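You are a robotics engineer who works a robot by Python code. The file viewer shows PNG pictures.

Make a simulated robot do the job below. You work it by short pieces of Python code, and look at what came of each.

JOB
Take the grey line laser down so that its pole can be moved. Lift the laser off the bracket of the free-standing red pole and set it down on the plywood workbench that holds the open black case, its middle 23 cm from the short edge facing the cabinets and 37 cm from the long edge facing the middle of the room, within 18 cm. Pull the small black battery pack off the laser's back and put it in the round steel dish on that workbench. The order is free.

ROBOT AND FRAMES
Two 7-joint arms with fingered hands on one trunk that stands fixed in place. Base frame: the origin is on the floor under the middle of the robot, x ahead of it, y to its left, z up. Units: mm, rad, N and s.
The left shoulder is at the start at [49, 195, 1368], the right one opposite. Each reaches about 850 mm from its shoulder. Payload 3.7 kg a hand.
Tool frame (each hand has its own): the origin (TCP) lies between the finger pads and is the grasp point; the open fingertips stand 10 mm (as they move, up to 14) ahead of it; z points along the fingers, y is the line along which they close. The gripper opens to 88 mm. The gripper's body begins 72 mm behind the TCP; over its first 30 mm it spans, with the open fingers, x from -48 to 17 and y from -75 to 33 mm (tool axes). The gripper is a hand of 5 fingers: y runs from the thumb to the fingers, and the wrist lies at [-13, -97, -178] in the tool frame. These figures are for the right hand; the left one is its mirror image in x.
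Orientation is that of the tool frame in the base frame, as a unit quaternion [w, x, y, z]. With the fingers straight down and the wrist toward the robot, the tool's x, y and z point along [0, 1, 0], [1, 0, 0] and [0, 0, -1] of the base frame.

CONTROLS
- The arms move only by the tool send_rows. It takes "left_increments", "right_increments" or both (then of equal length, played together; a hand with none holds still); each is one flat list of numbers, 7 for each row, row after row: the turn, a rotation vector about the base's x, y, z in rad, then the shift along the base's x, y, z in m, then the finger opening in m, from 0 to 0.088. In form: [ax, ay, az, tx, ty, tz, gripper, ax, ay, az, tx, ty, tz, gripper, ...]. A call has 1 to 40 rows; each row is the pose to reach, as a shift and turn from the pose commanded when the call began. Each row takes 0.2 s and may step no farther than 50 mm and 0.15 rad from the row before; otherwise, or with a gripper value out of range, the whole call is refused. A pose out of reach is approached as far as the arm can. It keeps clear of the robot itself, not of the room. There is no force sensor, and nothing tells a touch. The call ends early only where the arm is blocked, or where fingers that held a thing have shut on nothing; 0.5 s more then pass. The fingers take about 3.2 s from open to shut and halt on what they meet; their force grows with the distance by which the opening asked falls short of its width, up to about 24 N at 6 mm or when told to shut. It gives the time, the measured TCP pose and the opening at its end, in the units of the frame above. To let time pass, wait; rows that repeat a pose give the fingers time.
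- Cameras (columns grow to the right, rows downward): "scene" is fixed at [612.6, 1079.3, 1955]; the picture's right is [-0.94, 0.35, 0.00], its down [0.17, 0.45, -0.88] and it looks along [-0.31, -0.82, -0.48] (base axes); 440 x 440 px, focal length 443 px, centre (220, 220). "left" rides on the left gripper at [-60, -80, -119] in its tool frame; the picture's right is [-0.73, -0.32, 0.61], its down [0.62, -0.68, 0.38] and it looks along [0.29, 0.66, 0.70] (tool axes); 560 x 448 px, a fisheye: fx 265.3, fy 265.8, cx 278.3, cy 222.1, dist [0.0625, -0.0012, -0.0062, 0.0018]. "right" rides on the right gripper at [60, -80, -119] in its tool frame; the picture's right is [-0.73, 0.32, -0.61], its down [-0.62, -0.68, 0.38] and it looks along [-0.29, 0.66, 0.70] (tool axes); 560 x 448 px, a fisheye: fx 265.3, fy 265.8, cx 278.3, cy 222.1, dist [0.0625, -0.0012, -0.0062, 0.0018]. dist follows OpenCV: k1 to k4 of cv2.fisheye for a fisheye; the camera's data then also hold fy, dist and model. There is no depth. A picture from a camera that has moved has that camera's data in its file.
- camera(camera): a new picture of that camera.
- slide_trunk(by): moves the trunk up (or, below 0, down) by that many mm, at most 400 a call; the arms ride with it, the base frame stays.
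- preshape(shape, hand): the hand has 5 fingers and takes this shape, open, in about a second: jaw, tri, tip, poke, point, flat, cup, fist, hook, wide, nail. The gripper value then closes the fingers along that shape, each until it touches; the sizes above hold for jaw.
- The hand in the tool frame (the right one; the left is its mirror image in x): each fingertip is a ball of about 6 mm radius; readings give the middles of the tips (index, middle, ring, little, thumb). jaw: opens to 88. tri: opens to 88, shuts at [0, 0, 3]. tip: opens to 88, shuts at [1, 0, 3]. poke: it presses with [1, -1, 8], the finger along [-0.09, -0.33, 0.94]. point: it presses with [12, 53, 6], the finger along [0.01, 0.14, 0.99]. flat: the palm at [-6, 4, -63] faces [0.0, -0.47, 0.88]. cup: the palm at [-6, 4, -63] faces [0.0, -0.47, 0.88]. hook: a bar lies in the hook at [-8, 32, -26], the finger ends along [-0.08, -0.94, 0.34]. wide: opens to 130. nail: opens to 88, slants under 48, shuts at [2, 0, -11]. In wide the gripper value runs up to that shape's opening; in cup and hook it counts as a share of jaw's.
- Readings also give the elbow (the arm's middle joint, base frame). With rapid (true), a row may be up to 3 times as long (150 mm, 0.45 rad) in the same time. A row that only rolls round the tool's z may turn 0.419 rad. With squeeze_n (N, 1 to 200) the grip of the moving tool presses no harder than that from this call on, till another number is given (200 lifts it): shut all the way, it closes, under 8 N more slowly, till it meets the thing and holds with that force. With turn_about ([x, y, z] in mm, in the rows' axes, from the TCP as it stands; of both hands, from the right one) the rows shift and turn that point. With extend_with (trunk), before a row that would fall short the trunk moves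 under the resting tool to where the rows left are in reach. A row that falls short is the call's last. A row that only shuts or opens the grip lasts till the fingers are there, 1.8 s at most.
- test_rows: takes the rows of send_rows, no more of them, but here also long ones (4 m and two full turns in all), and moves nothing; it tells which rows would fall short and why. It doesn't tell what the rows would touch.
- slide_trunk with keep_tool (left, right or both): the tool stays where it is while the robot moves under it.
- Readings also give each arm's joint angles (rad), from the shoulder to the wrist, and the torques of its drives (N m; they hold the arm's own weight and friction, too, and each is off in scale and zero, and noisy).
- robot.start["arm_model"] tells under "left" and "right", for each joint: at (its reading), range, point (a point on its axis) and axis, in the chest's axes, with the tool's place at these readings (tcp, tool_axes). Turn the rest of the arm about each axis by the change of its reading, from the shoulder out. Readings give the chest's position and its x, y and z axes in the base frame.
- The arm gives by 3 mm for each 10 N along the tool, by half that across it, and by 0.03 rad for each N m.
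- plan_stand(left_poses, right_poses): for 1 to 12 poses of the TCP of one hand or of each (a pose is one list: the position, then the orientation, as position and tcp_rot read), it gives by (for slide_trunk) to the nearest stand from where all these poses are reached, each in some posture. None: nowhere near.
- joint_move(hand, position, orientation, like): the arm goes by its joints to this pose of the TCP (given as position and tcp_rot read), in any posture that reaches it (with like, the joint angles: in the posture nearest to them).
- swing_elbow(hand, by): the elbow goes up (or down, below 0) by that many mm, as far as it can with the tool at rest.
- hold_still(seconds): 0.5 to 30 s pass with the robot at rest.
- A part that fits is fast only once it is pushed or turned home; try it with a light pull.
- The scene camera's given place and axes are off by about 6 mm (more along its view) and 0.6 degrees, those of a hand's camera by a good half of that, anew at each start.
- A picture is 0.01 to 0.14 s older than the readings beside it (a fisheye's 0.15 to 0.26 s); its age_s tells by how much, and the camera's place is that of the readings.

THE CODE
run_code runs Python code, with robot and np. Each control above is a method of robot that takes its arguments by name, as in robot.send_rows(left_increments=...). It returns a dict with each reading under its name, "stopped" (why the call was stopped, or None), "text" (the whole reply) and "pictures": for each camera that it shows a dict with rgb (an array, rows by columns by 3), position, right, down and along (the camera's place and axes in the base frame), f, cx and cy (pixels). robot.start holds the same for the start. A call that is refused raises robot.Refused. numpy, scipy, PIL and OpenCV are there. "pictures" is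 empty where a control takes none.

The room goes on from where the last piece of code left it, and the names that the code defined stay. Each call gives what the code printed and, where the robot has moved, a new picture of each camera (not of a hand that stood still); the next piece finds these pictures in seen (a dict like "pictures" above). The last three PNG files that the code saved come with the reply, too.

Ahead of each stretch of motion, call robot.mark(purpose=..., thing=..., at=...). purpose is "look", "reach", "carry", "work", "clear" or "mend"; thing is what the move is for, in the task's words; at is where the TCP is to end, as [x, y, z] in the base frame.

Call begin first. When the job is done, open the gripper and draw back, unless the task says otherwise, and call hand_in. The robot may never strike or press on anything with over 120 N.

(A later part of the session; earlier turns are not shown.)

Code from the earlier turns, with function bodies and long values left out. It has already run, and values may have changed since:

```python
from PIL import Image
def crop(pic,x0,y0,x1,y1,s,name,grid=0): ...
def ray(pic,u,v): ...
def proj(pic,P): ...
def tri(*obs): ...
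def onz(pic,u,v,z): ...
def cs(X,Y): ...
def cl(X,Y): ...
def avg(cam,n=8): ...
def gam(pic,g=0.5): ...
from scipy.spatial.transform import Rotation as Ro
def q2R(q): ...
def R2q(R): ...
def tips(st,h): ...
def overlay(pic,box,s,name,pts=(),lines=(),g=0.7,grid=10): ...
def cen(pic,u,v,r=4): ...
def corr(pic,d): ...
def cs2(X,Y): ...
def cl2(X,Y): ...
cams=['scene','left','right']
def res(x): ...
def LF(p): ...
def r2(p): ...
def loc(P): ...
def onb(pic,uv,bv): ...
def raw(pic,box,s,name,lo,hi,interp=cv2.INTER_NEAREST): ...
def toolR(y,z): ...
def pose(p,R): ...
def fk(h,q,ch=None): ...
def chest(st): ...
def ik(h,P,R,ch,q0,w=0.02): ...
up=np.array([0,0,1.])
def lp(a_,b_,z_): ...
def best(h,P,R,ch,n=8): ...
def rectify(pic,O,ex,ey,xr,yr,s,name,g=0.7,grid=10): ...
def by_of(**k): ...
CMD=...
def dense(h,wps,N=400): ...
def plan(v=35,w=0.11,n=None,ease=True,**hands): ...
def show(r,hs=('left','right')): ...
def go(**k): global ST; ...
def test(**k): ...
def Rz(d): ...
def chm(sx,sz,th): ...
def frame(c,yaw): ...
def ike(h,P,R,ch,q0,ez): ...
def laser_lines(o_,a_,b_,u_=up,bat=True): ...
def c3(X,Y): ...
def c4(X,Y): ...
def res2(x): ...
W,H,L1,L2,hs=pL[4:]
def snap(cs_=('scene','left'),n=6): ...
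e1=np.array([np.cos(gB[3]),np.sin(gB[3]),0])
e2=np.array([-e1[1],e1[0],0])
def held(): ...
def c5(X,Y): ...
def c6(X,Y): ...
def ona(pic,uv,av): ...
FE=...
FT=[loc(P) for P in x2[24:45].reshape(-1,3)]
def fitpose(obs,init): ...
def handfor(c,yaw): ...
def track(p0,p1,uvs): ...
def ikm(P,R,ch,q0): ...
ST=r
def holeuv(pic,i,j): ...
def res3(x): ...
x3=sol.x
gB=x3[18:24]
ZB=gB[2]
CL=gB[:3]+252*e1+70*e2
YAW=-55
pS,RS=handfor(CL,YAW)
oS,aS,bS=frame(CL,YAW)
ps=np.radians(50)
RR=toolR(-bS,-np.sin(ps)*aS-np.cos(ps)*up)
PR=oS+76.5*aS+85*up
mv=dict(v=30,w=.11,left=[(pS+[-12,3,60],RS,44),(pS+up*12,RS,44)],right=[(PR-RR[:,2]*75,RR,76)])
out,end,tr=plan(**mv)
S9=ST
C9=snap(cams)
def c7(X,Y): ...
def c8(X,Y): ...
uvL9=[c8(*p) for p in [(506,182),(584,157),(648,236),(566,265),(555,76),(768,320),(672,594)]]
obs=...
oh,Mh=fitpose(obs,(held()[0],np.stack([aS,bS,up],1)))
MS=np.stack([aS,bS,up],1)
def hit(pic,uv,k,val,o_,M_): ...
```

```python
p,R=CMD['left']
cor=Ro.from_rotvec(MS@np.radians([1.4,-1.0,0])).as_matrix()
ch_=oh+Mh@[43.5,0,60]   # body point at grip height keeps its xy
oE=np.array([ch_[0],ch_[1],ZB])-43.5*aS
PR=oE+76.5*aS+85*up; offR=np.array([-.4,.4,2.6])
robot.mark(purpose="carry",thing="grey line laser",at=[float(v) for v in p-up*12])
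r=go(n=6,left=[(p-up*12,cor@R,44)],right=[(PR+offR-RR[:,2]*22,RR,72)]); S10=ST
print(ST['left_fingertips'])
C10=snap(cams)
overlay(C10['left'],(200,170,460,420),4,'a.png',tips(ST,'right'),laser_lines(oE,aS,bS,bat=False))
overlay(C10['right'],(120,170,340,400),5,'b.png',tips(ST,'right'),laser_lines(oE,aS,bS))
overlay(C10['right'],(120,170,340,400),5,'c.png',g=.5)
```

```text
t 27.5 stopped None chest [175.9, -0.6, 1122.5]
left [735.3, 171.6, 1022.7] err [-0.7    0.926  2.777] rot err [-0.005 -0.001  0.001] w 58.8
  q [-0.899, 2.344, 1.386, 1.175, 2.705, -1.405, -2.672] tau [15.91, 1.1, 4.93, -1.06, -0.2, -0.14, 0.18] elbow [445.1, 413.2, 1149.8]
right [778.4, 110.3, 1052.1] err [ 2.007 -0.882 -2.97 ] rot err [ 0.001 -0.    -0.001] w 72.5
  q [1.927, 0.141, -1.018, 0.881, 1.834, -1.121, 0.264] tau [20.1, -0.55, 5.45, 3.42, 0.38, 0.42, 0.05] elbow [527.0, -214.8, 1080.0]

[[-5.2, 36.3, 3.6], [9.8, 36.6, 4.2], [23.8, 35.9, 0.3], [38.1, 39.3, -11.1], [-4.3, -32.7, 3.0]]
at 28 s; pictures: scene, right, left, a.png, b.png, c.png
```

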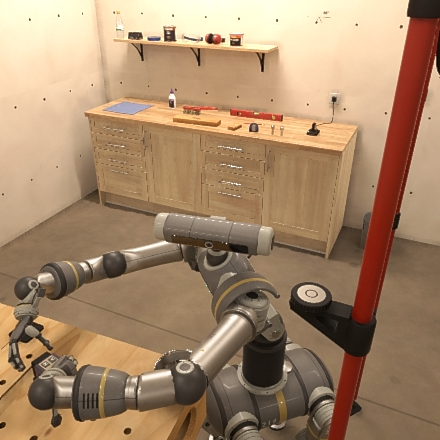

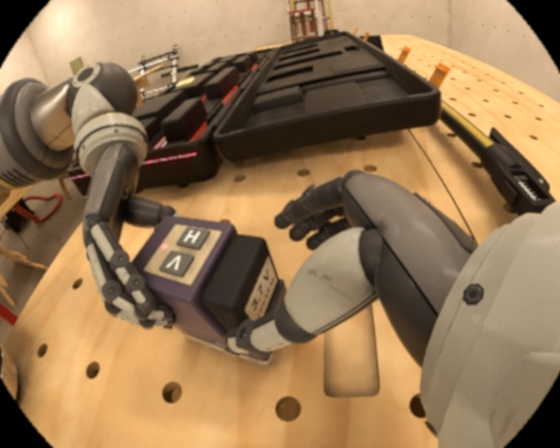

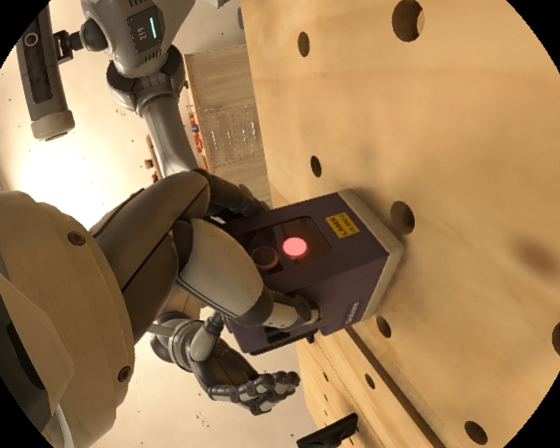

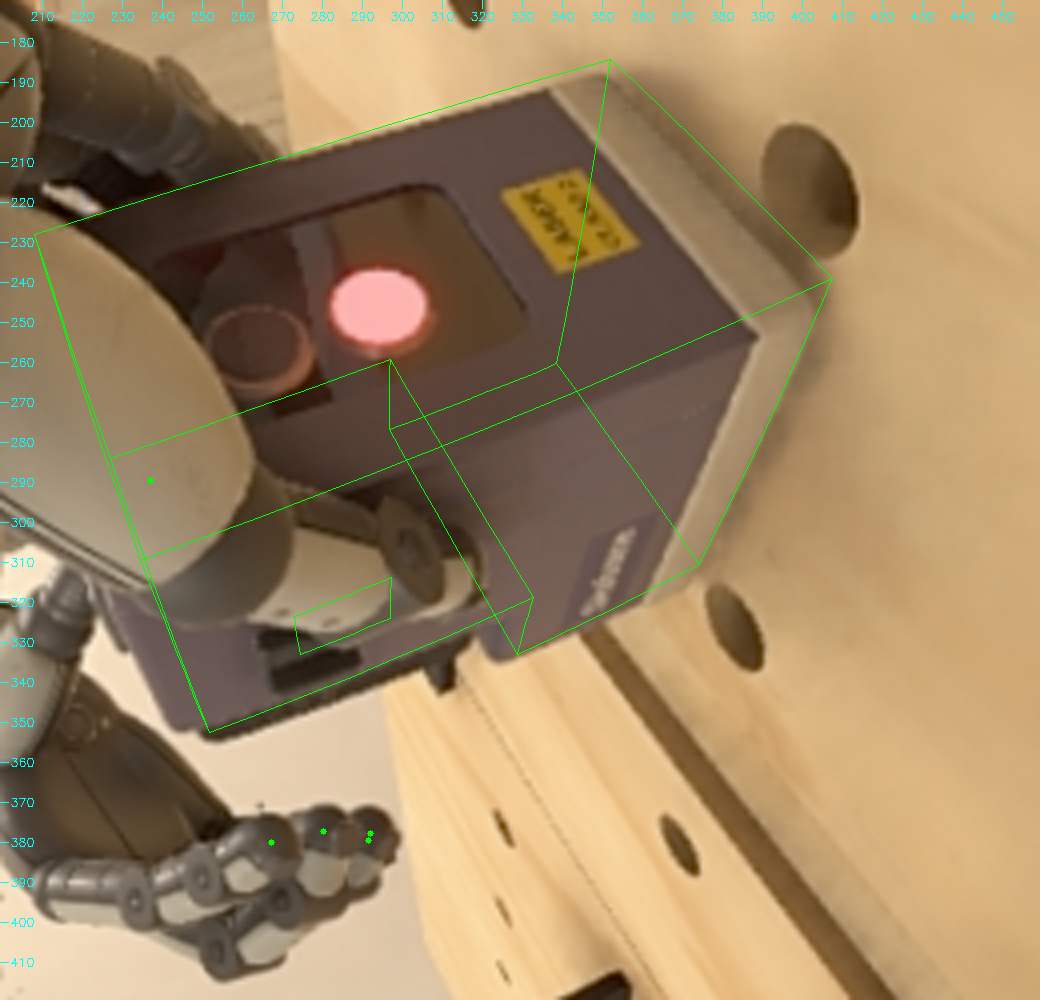

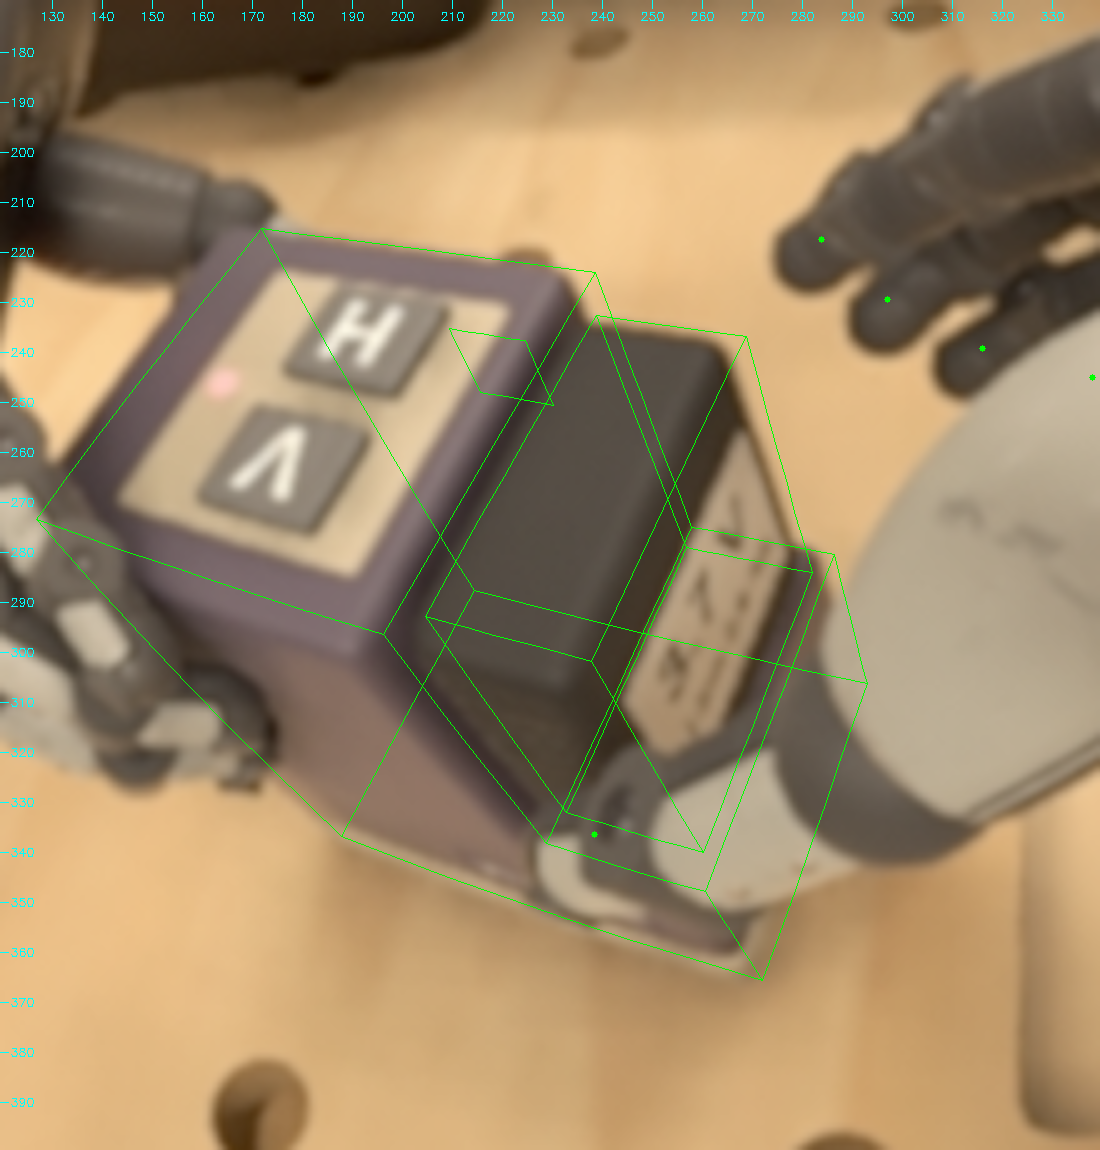

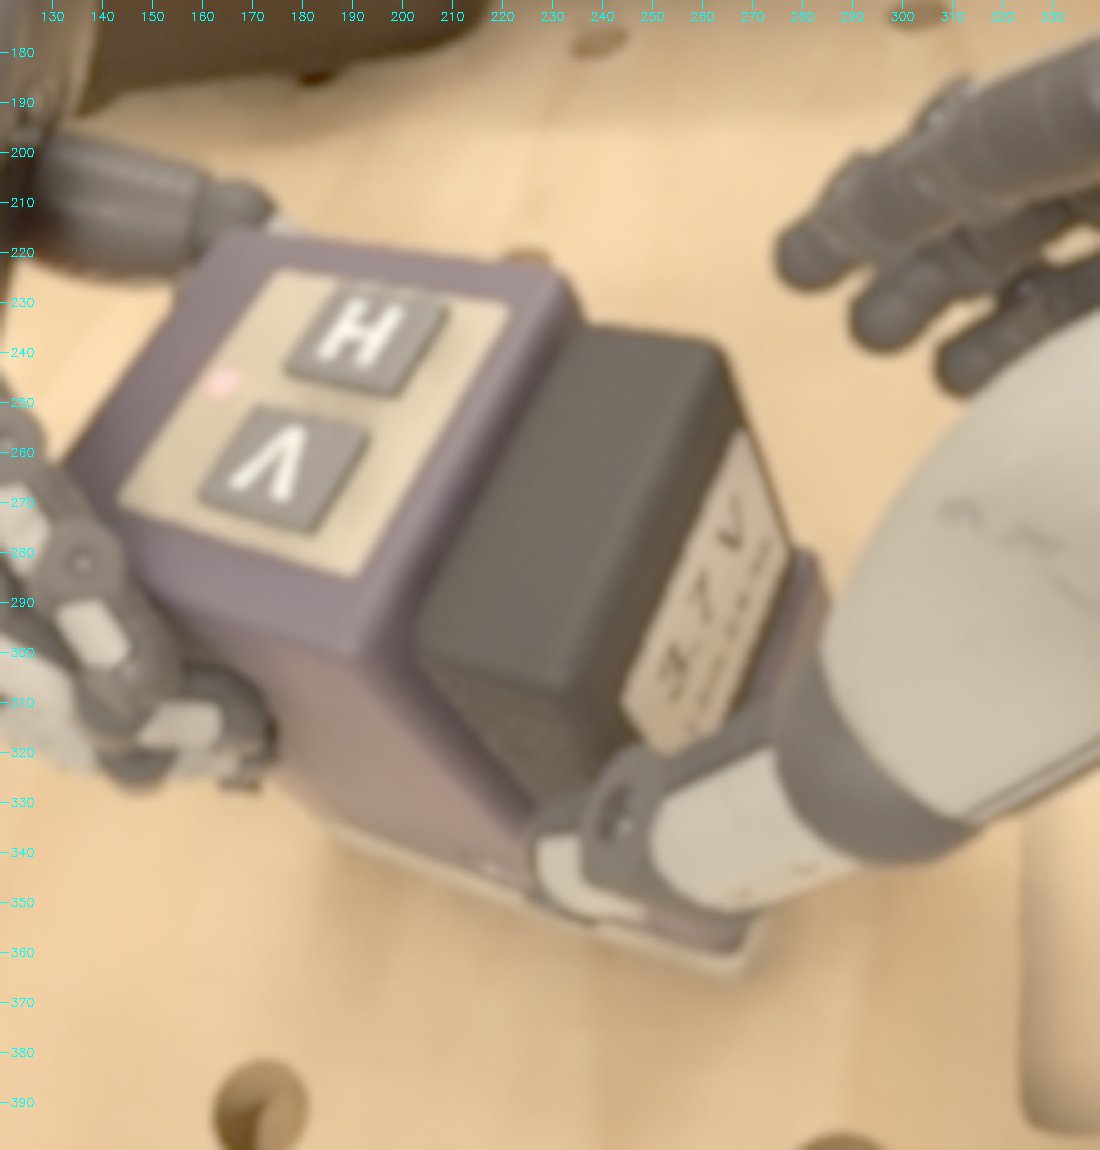

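```python
uvL10=[c8(*p) for p in [(500,191),(578,167),(641,245),(558,274),(548,89),(758,336)]]
obs=[(C10['left'],q,uv,.6) for q,uv in zip(FE[:6],uvL10)]+[(C10['right'],FT[i],c7(*p),.7) for i,p in enumerate([(223,383),(274,464),(360,334),(117,499),(278,268),(355,579),(513,305)])]
obs+=[(C10['right'],np.array(q),c7(*p),1.) for q,p in [((L2,W/2+1,0),(742,978)),((85.5,20.2,87.4),(621,706)),((85.5,-20.4,87.4),(738,430))]]
oh,Mh=fitpose(obs,(oE,MS))
print(MS.T@(oh-oE),np.degrees(Ro.from_matrix(MS.T@Mh).as_rotvec()))
print([round((oh+Mh@[A,B,-.5])[2]-ZB,1) for A in (0,87) for B in (-30,30)])
print([Mh.T@(t-oh) for t in tips(ST,'left')]); print([Mh.T@(t-oh) for t in tips(ST,'right')], Mh.T@(np.array(ST['right_position'])-oh))
def jac(h,st):
    q=st[h+'_joint angles']; P,R,_=fk(h,q,chest(st)); J=[]
    for i in range(7):
        d=np.zeros(7); d[i]=1e-5; P2,R2,_=fk(h,q+d,chest(st)); J.append(np.r_[(P2-P)/1000,Ro.from_matrix(R2@R.T).as_rotvec()]/1e-5)
    return np.array(J)
def force(h,s1,s0):
    w=1/np.array([1,1,.6,.6,.2,.2,.1]); J=jac(h,s1)[:,:3]
    return np.linalg.lstsq(J*w[:,None],(np.array(s1[h+'_joint torques'])-s0[h+'_joint torques'])*w,rcond=None)[0]
print('force by left',force('left',S10,S9))
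overlay(C10['right'],(120,170,340,400),5,'b.png',tips(ST,'right'),laser_lines(oh,*Mh.T))
```

```text
res [-0.  -1.6  1.  -0.7 -0.   0.1 -0.5 -1.   1.3 -2.  -2.3  1.1 -0.3  0.7  0.6 -0.2  1.  -0.5  1.9  0.1  1.5 -1.3 -2.   0.8  0.2 -1.8  3.2 -0.  -1.
  0.2  0.9 -0.6]
[ 0.538 -2.989  3.096] [-3.36  -0.303  1.5  ]
[np.float64(4.4), np.float64(0.8), np.float64(4.7), np.float64(1.2)]
[array([18.075, 33.916, 59.524]), array([27.818, 34.61 , 70.928]), array([33.438, 34.199, 84.342]), array([ 33.235,  37.761, 102.598]), array([ 20.21 , -35.038,  61.232])]
[array([ 87.972, -48.272,  93.99 ]), array([ 96.279, -47.703,  84.005]), array([108.91 , -48.499,  74.958]), array([125.309, -46.677,  74.47 ]), array([92.945, 36.804, 95.153])] [94.581 -6.116 95.055]
force by left [ -0.026   0.38  -10.834]
at 28 s; pictures: b.png
```

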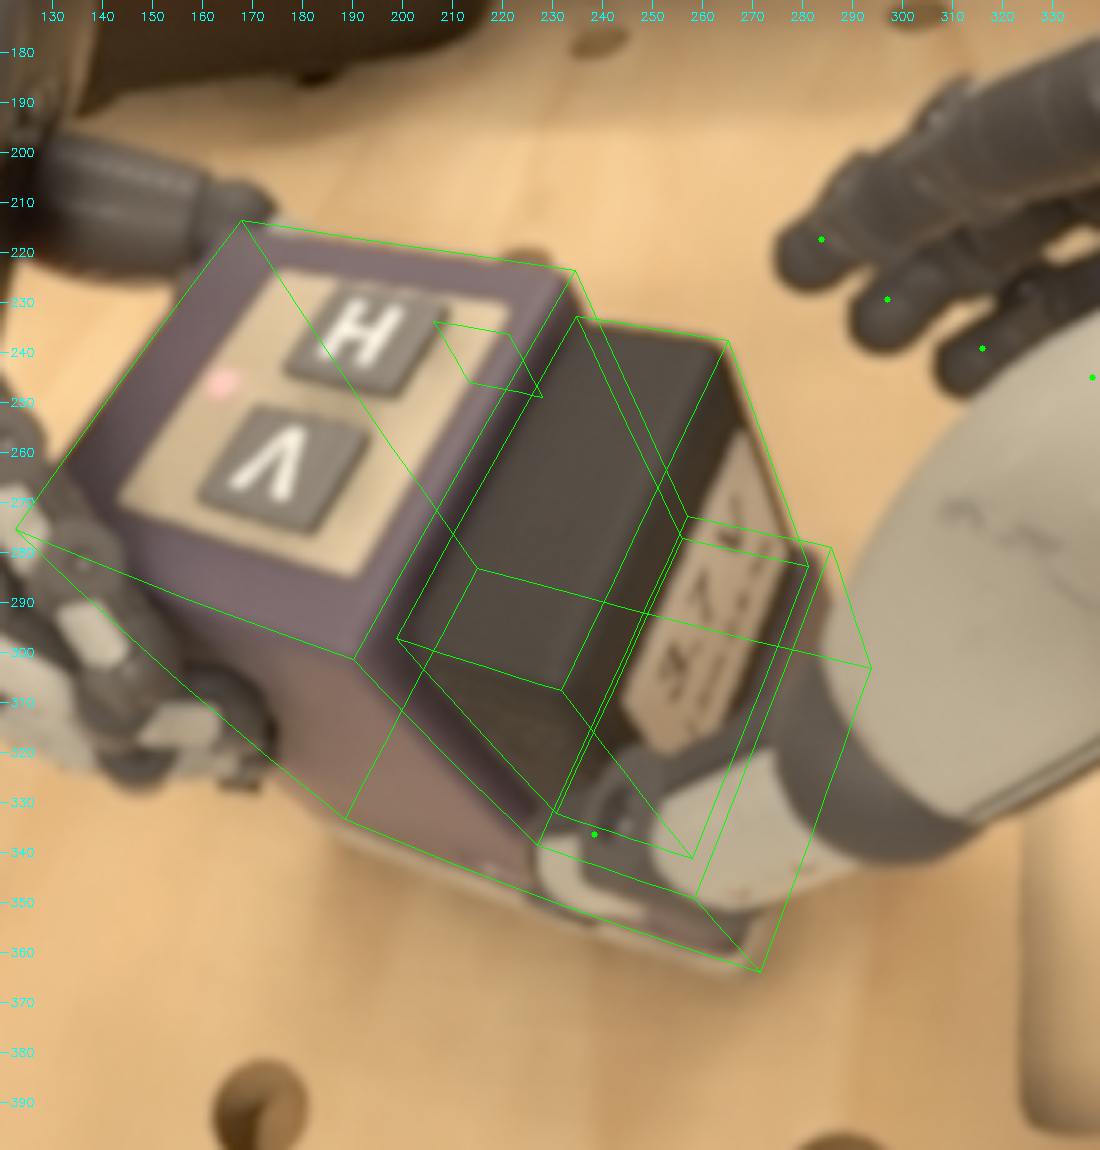

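```python
p,R=CMD['left']
rv=np.cross(Mh[:,2],up)*0.9; cor=Ro.from_rotvec(rv).as_matrix(); E=oh+Mh@[20,30,0]
pn=E+cor@(p-E)-up*2.5; print(pn-p)
yaw=np.degrees(np.arctan2(Mh[1,0],Mh[0,0])); _,aS,bS=frame(CL,yaw); MS=np.stack([aS,bS,up],1)
oE=E-20*aS-30*bS; oE[2]=ZB+0.8
RR=toolR(-bS,-np.sin(ps)*aS-np.cos(ps)*up); PR=oE+77*aS+85*up; offR=np.array([-1.2,.7,2.8])
robot.mark(purpose="reach",thing="small black battery pack",at=[float(v) for v in PR])
r=go(n=5,left=[(pn,cor@R,44)],right=[(PR+offR,RR,68)]); S11=ST
print(ST['left_fingertips'],'force by left',force('left',S11,S9))
C11=snap(cams)
overlay(C11['left'],(200,170,460,420),4,'a.png',tips(ST,'right'),laser_lines(oE,aS,bS,bat=False))
overlay(C11['right'],(120,170,340,400),5,'b.png',tips(ST,'right'),laser_lines(oE,aS,bS))
overlay(C11['right'],(120,170,340,400),5,'c.png',g=.5)
```

```text
[ 2.98   1.658 -4.094]
t 29.0 stopped None chest [175.4, -0.8, 1122.6]
left [738.7, 172.5, 1021.4] err [-0.28   0.167  5.571] rot err [-0.004 -0.003  0.001] w 58.9
  q [-0.92, 2.367, 1.393, 1.115, 2.74, -1.45, -2.672] tau [14.54, -0.05, 3.49, -0.99, -0.9, 0.12, 0.22] elbow [448.1, 406.9, 1145.1]
right [768.0, 123.8, 1038.8] err [ 0.657 -1.233 -3.128] rot err [ 0.    -0.001  0.002] w 68.8
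  q [1.894, 0.155, -1.04, 0.97, 1.791, -1.059, 0.337] tau [19.88, -0.79, 5.62, 3.21, 0.39, 0.49, 0.0] elbow [525.7, -222.2, 1065.6]

[[-5.0, 37.1, 3.7], [9.8, 36.6, 4.2], [23.8, 35.9, 0.3], [37.0, 38.5, -12.3], [-2.3, -31.9, 3.0]] force by left [  0.969   1.158 -14.101]
at 29 s; pictures: scene, right, a.png, b.png, c.png
```

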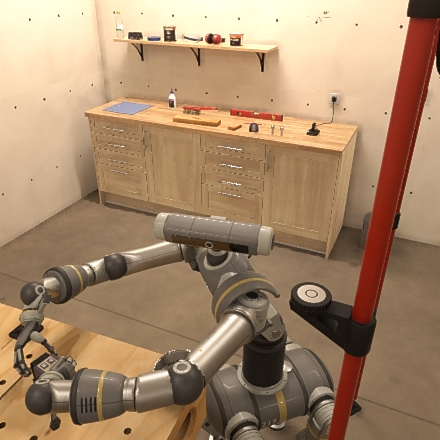

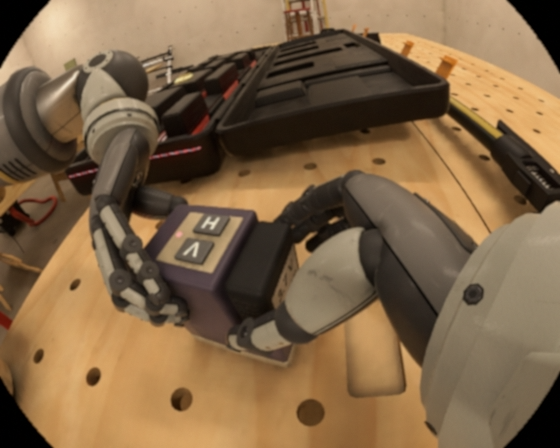

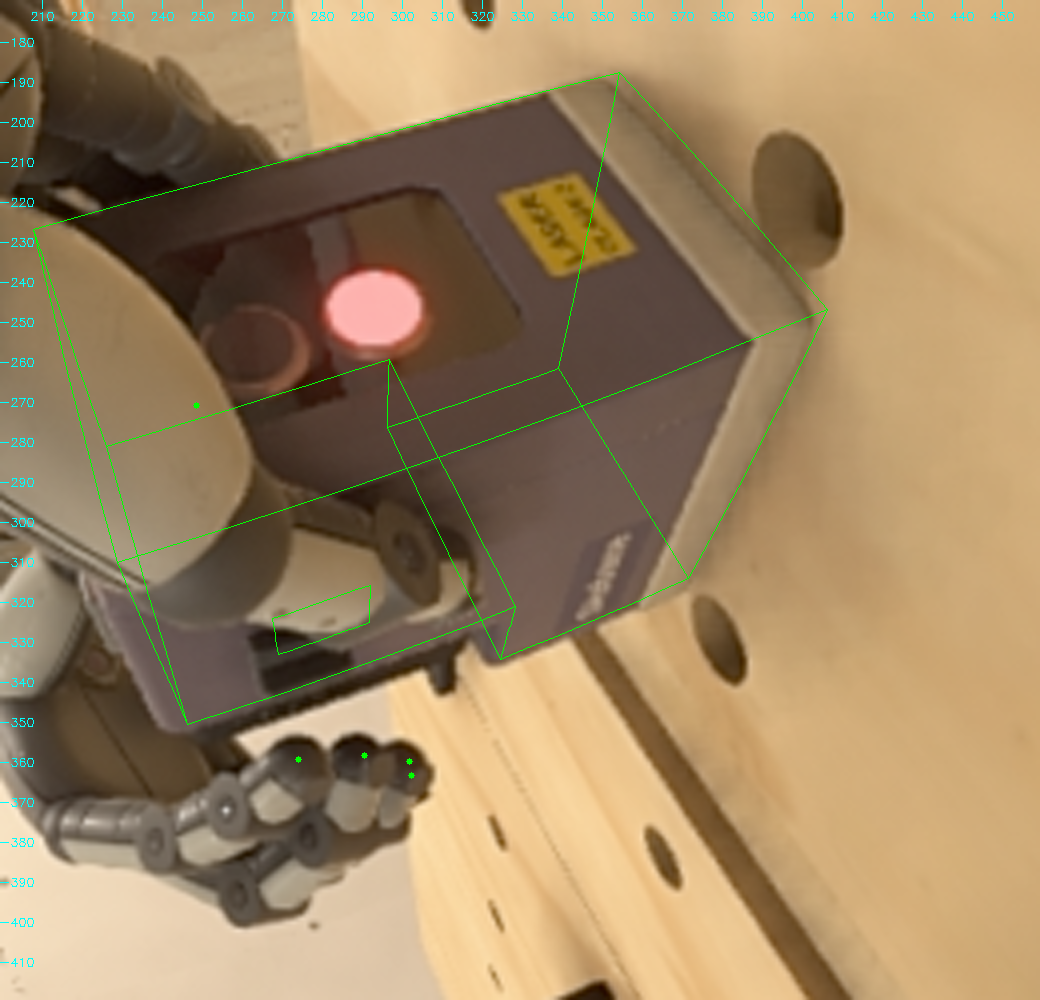

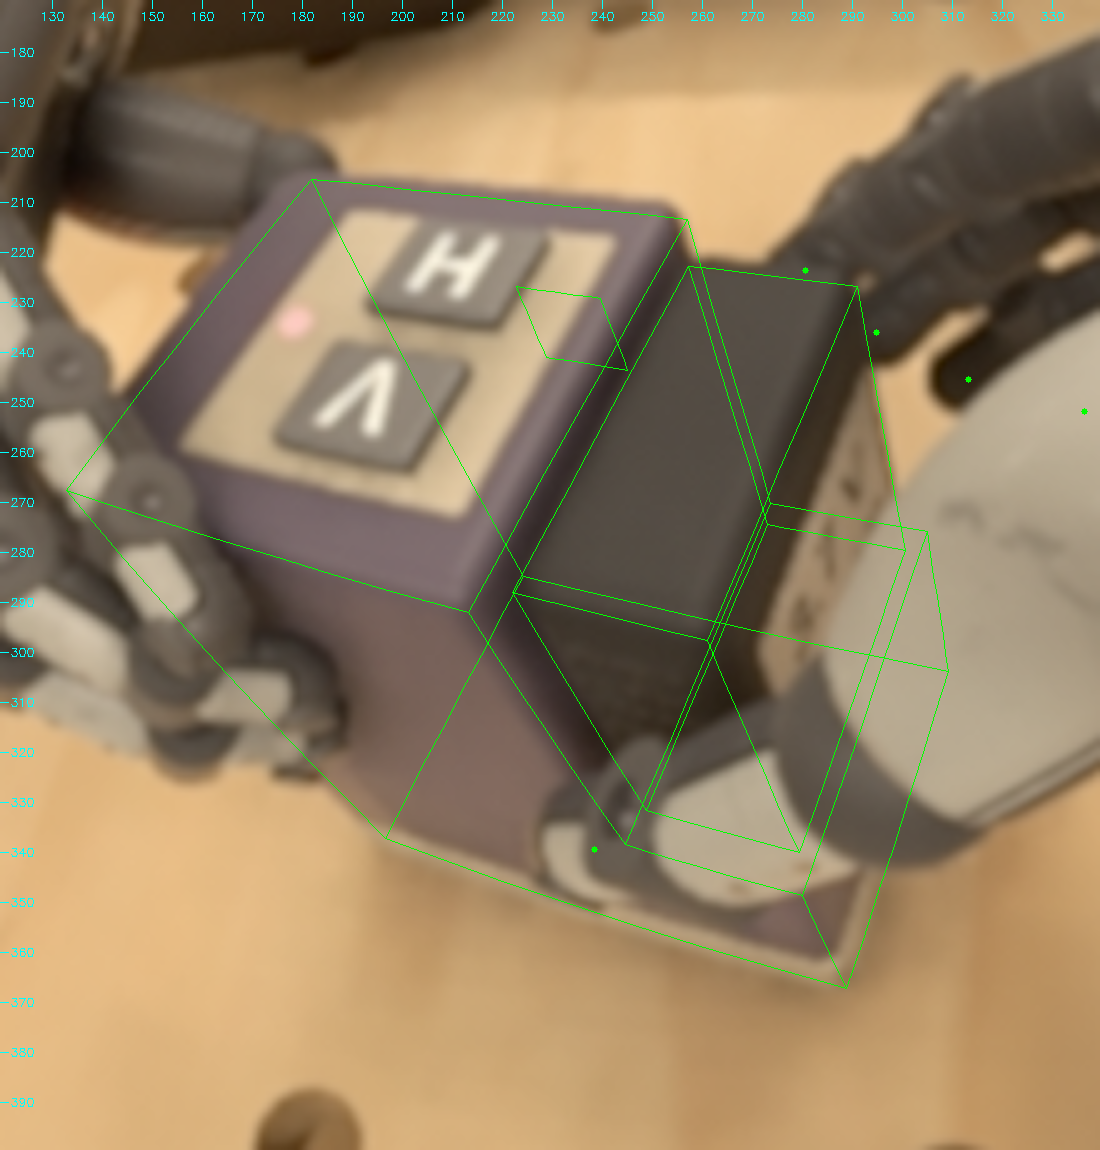

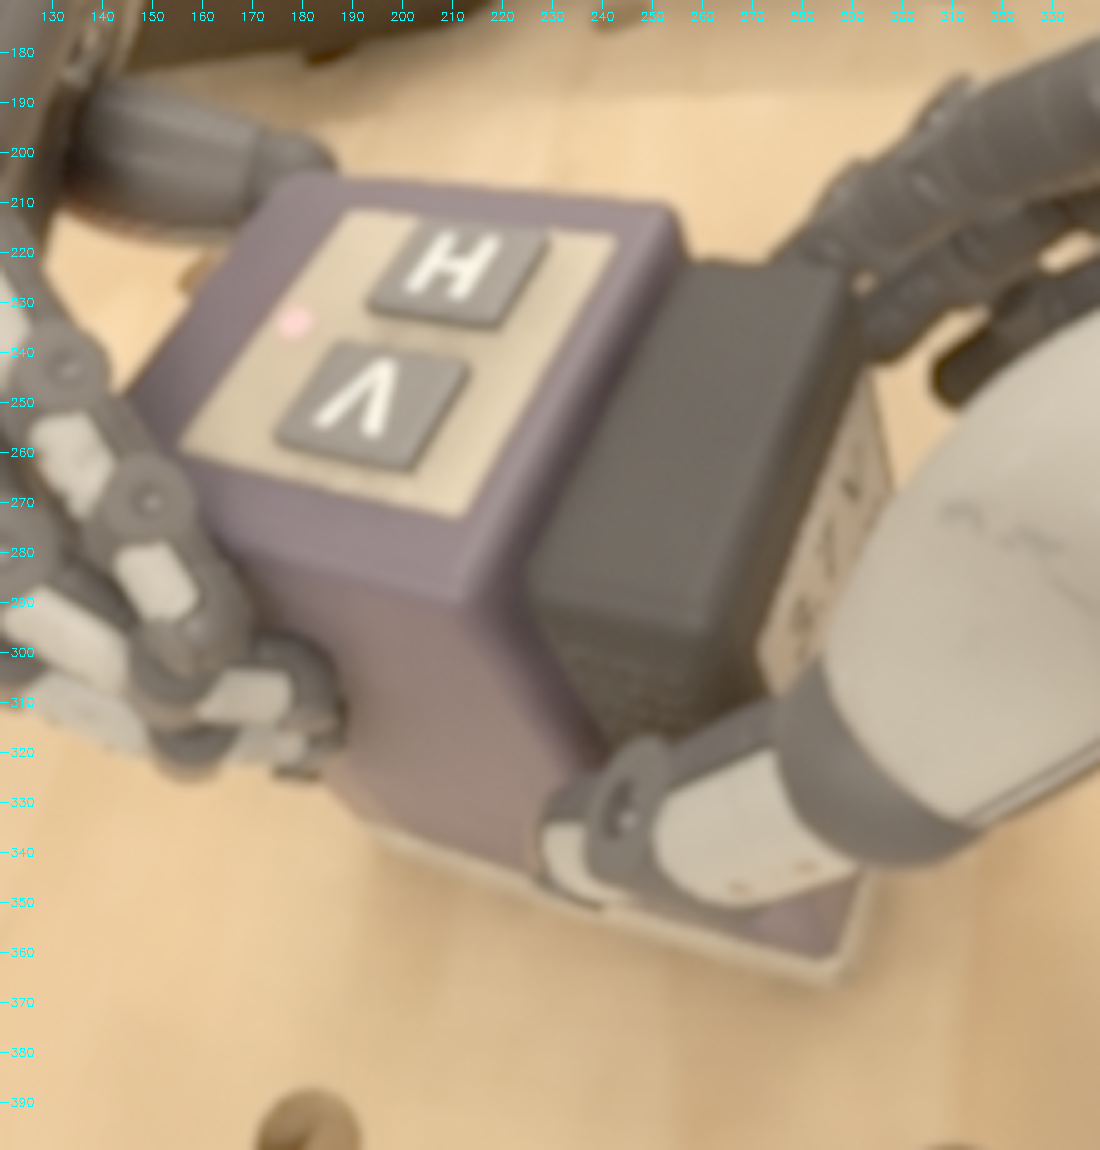

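```python
print([MS.T@(t-oE) for t in tips(ST,'right')], MS.T@(np.array(ST['right_position'])-oE))
pr=CMD['right'][0]-0.8*aS-0.7*bS
r=go(n=7,ease=False,right=[(pr,RR,34)]); S12=ST
print([MS.T@(t-oE) for t in tips(ST,'right')]); print(ST['right_fingertips'])
print('force by left',force('left',S12,S9),'right',force('right',S12,S11))
C12=snap(cams)
overlay(C12['left'],(200,170,460,420),4,'a.png',tips(ST,'right'),laser_lines(oE,aS,bS,bat=False))
overlay(C12['right'],(120,170,340,400),5,'b.png',tips(ST,'right'),laser_lines(oE,aS,bS),g=.5)
```

```text
[array([ 71.686, -38.238,  87.385]), array([ 79.886, -39.369,  75.601]), array([ 92.12 , -40.406,  66.944]), array([109.07 , -39.144,  65.114]), array([75.219, 42.449, 82.669])] [77.145  0.747 84.672]
t 31.2 stopped None chest [175.5, -1.1, 1122.5]
right [767.9, 124.3, 1041.0] err [ 0.415 -1.787 -0.928] rot err [ 0.    -0.003  0.003] w 41.6
  q [1.894, 0.155, -1.038, 0.972, 1.789, -1.059, 0.339] tau [19.06, -2.33, 5.16, 3.56, 0.39, 0.57, 0.04] elbow [521.6, -221.1, 1069.3]

[array([ 71.234, -29.521,  89.258]), array([ 79.468, -30.478,  78.548]), array([ 92.114, -26.546,  69.434]), array([107.549, -25.305,  66.476]), array([75.112, 28.455, 84.878])]
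[[5.2, 30.1, 2.6], [-8.3, 31.0, 3.2], [-23.4, 27.0, -0.6], [-35.6, 25.7, -10.5], [-0.4, -27.9, 2.5]]
force by left [ -0.315   1.113 -13.518] right [ 0.297  2.841 -1.238]
at 31 s; pictures: scene, right, a.png, b.png
```

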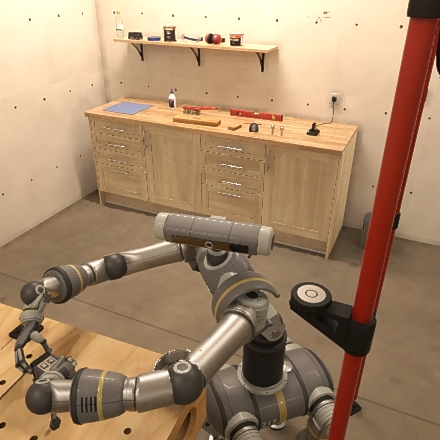

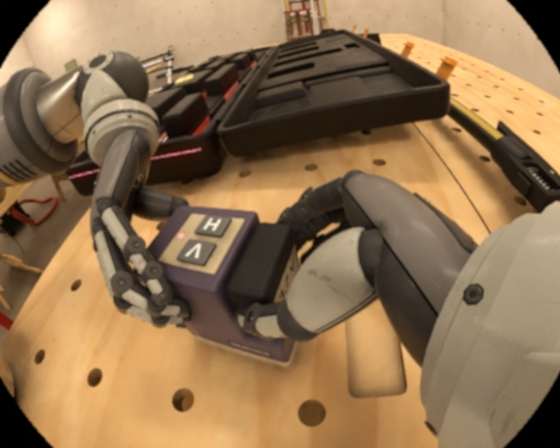

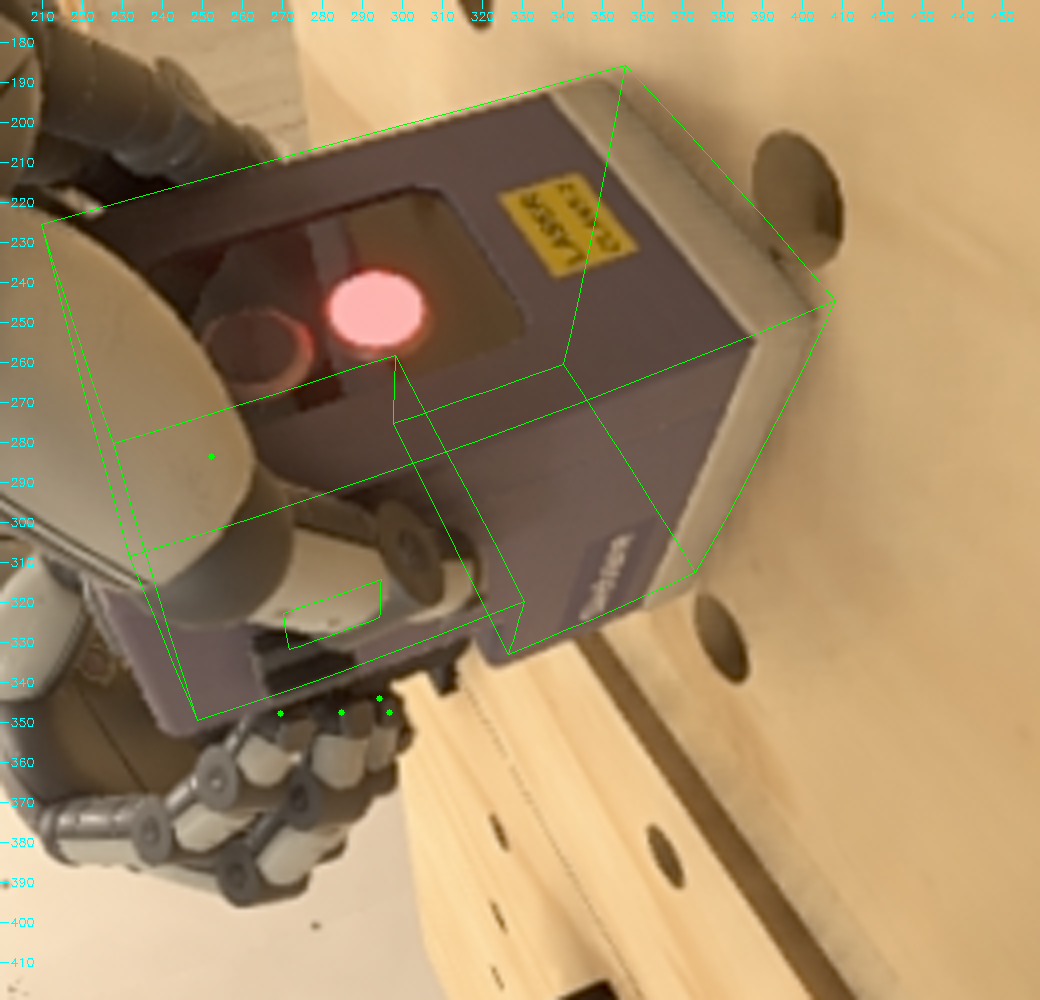

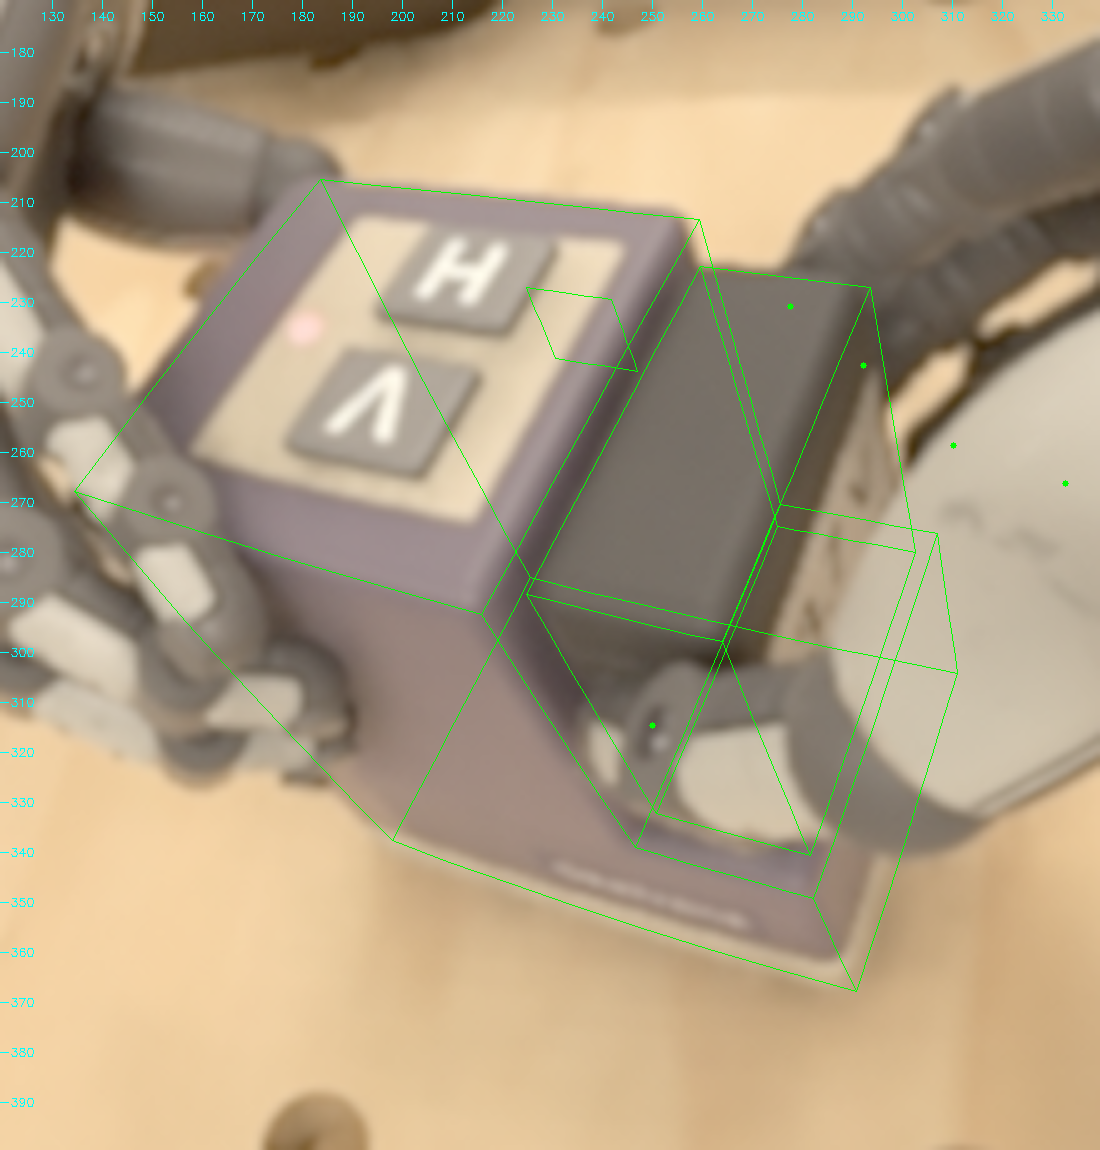

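```python
robot.mark(purpose="work",thing="small black battery pack",at=[float(v) for v in PR+up*70])
pl_,Rl_=CMD['left']
r=go(n=5,ease=False,right=[(pr+up*10,RR,34)],left=[(pl_-up*1.5,Rl_,44)]); S13=ST
print([MS.T@(t-oE) for t in tips(ST,'right')]); print(ST['right_fingertips'],ST['left_fingertips'])
print('force by left',force('left',S13,S9),'right',force('right',S13,S11))
C13=snap(cams)
overlay(C13['left'],(200,170,460,420),4,'a.png',tips(ST,'right'),laser_lines(oE,aS,bS,bat=False))
overlay(C13['right'],(120,170,340,400),5,'b.png',tips(ST,'right'),laser_lines(oE,aS,bS),g=.5)
```

```text
t 33.3 stopped None chest [174.8, -0.0, 1123.4]
right [769.7, 126.0, 1050.2] err [ 2.215 -0.087 -1.728] rot err [ 0.001 -0.002  0.005] w 40.4
  q [1.911, 0.143, -1.03, 0.949, 1.792, -1.073, 0.335] tau [18.5, -0.8, 4.81, 2.74, 0.09, 0.37, 0.05] elbow [523.7, -216.2, 1073.0]
left [739.4, 173.6, 1019.8] err [0.42  1.267 5.471] rot err [-0.005 -0.007  0.001] w 58.4
  q [-0.92, 2.367, 1.393, 1.11, 2.738, -1.45, -2.676] tau [12.33, 1.66, 2.75, -0.62, -0.87, -0.17, 0.24] elbow [449.9, 410.0, 1146.0]

[array([ 70.774, -31.954,  98.448]), array([ 80.204, -32.222,  87.696]), array([ 91.249, -28.195,  78.144]), array([107.075, -27.774,  75.637]), array([73.216, 25.929, 95.571])]
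[[5.2, 30.1, 2.6], [-9.1, 30.3, 2.3], [-23.5, 26.2, 0.0], [-35.6, 25.7, -10.5], [1.7, -27.8, 2.7]] [[-5.1, 36.9, 3.7], [9.8, 36.6, 4.2], [23.8, 35.9, 0.3], [37.5, 38.8, -12.5], [-3.9, -32.9, 3.6]]
force by left [ -0.23   -1.061 -16.436] right [ 0.664  0.668 -2.107]
at 33 s; pictures: scene, right, a.png, b.png
```

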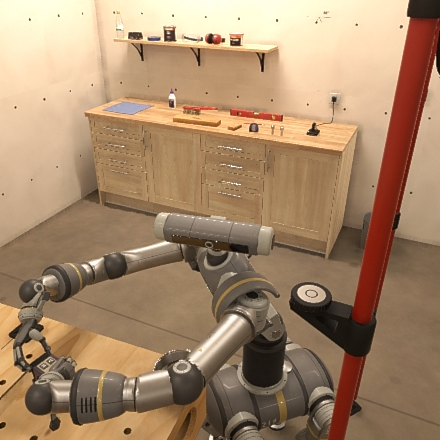

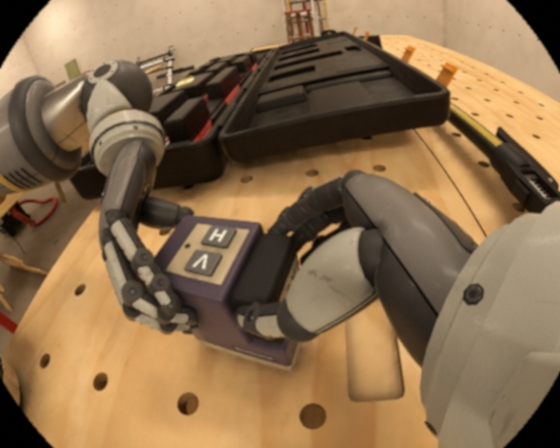

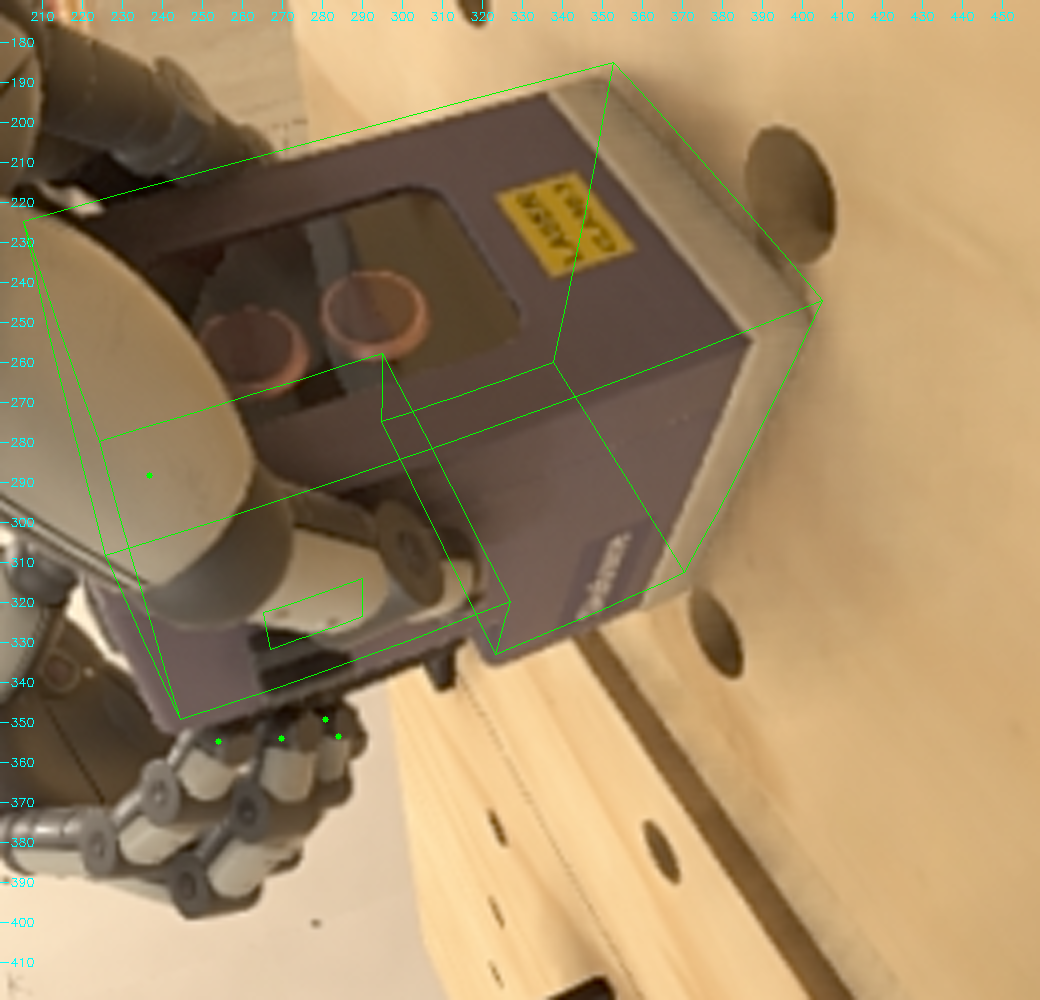

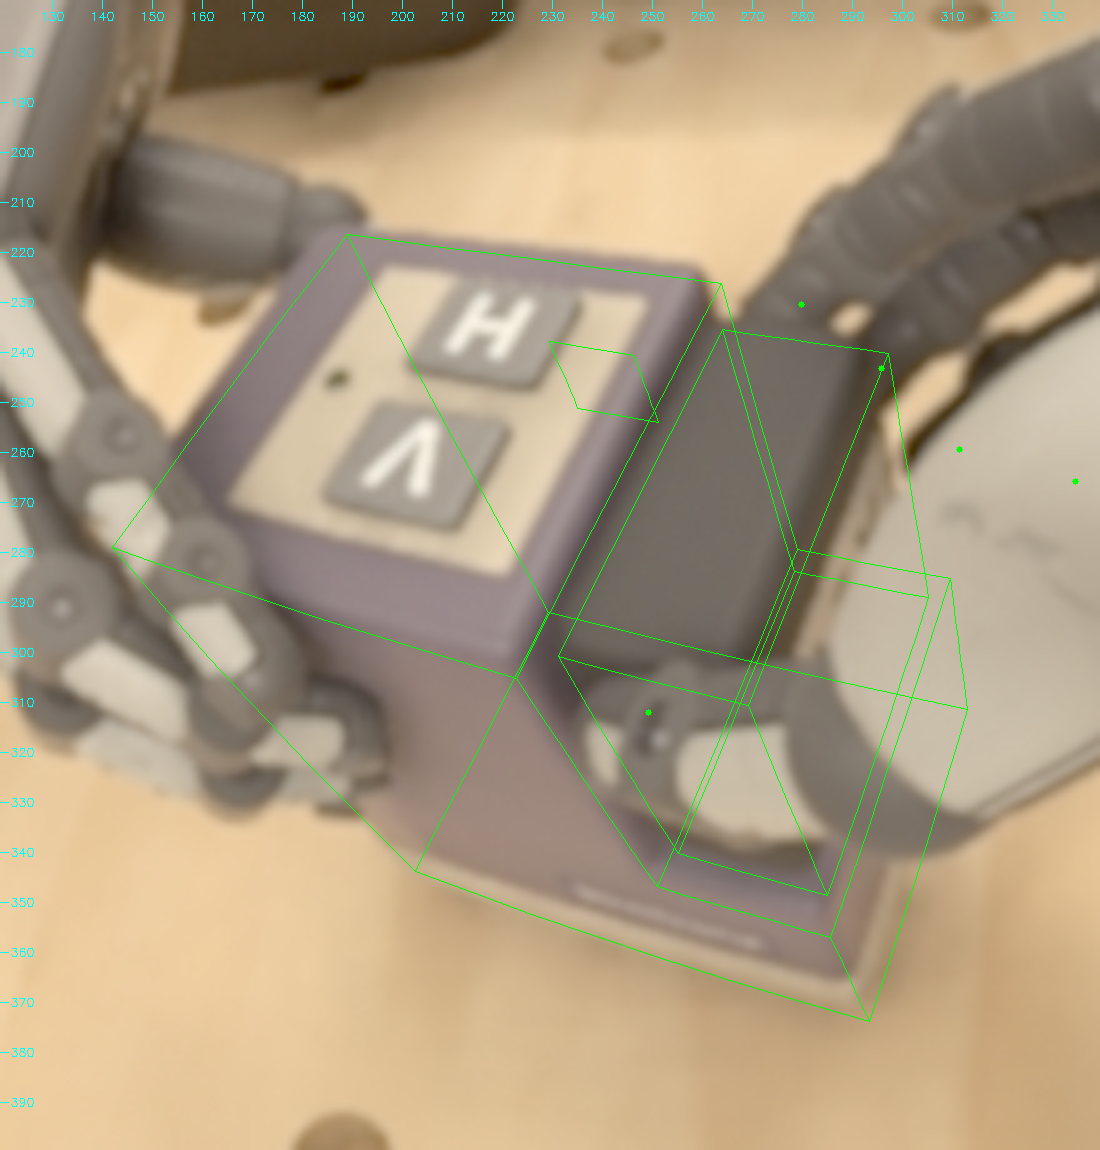

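```python
C13=snap(cams,14)
overlay(C12['right'],(205,200,325,370),7,'a.png',g=.45)
overlay(C13['right'],(205,200,325,370),7,'b.png',g=.45)
crop(gam(C12['left'],.45),215,300,335,390,7,'t1.png',10); crop(gam(C13['left'],.45),215,300,335,390,7,'t2.png',10)
import os
im=np.vstack([np.array(Image.open(n)) for n in ('t1.png','t2.png')]); os.remove('t1.png'); os.remove('t2.png'); Image.fromarray(im).save('c.png')
```

```text
at 33 s; pictures: a.png, b.png, c.png
```

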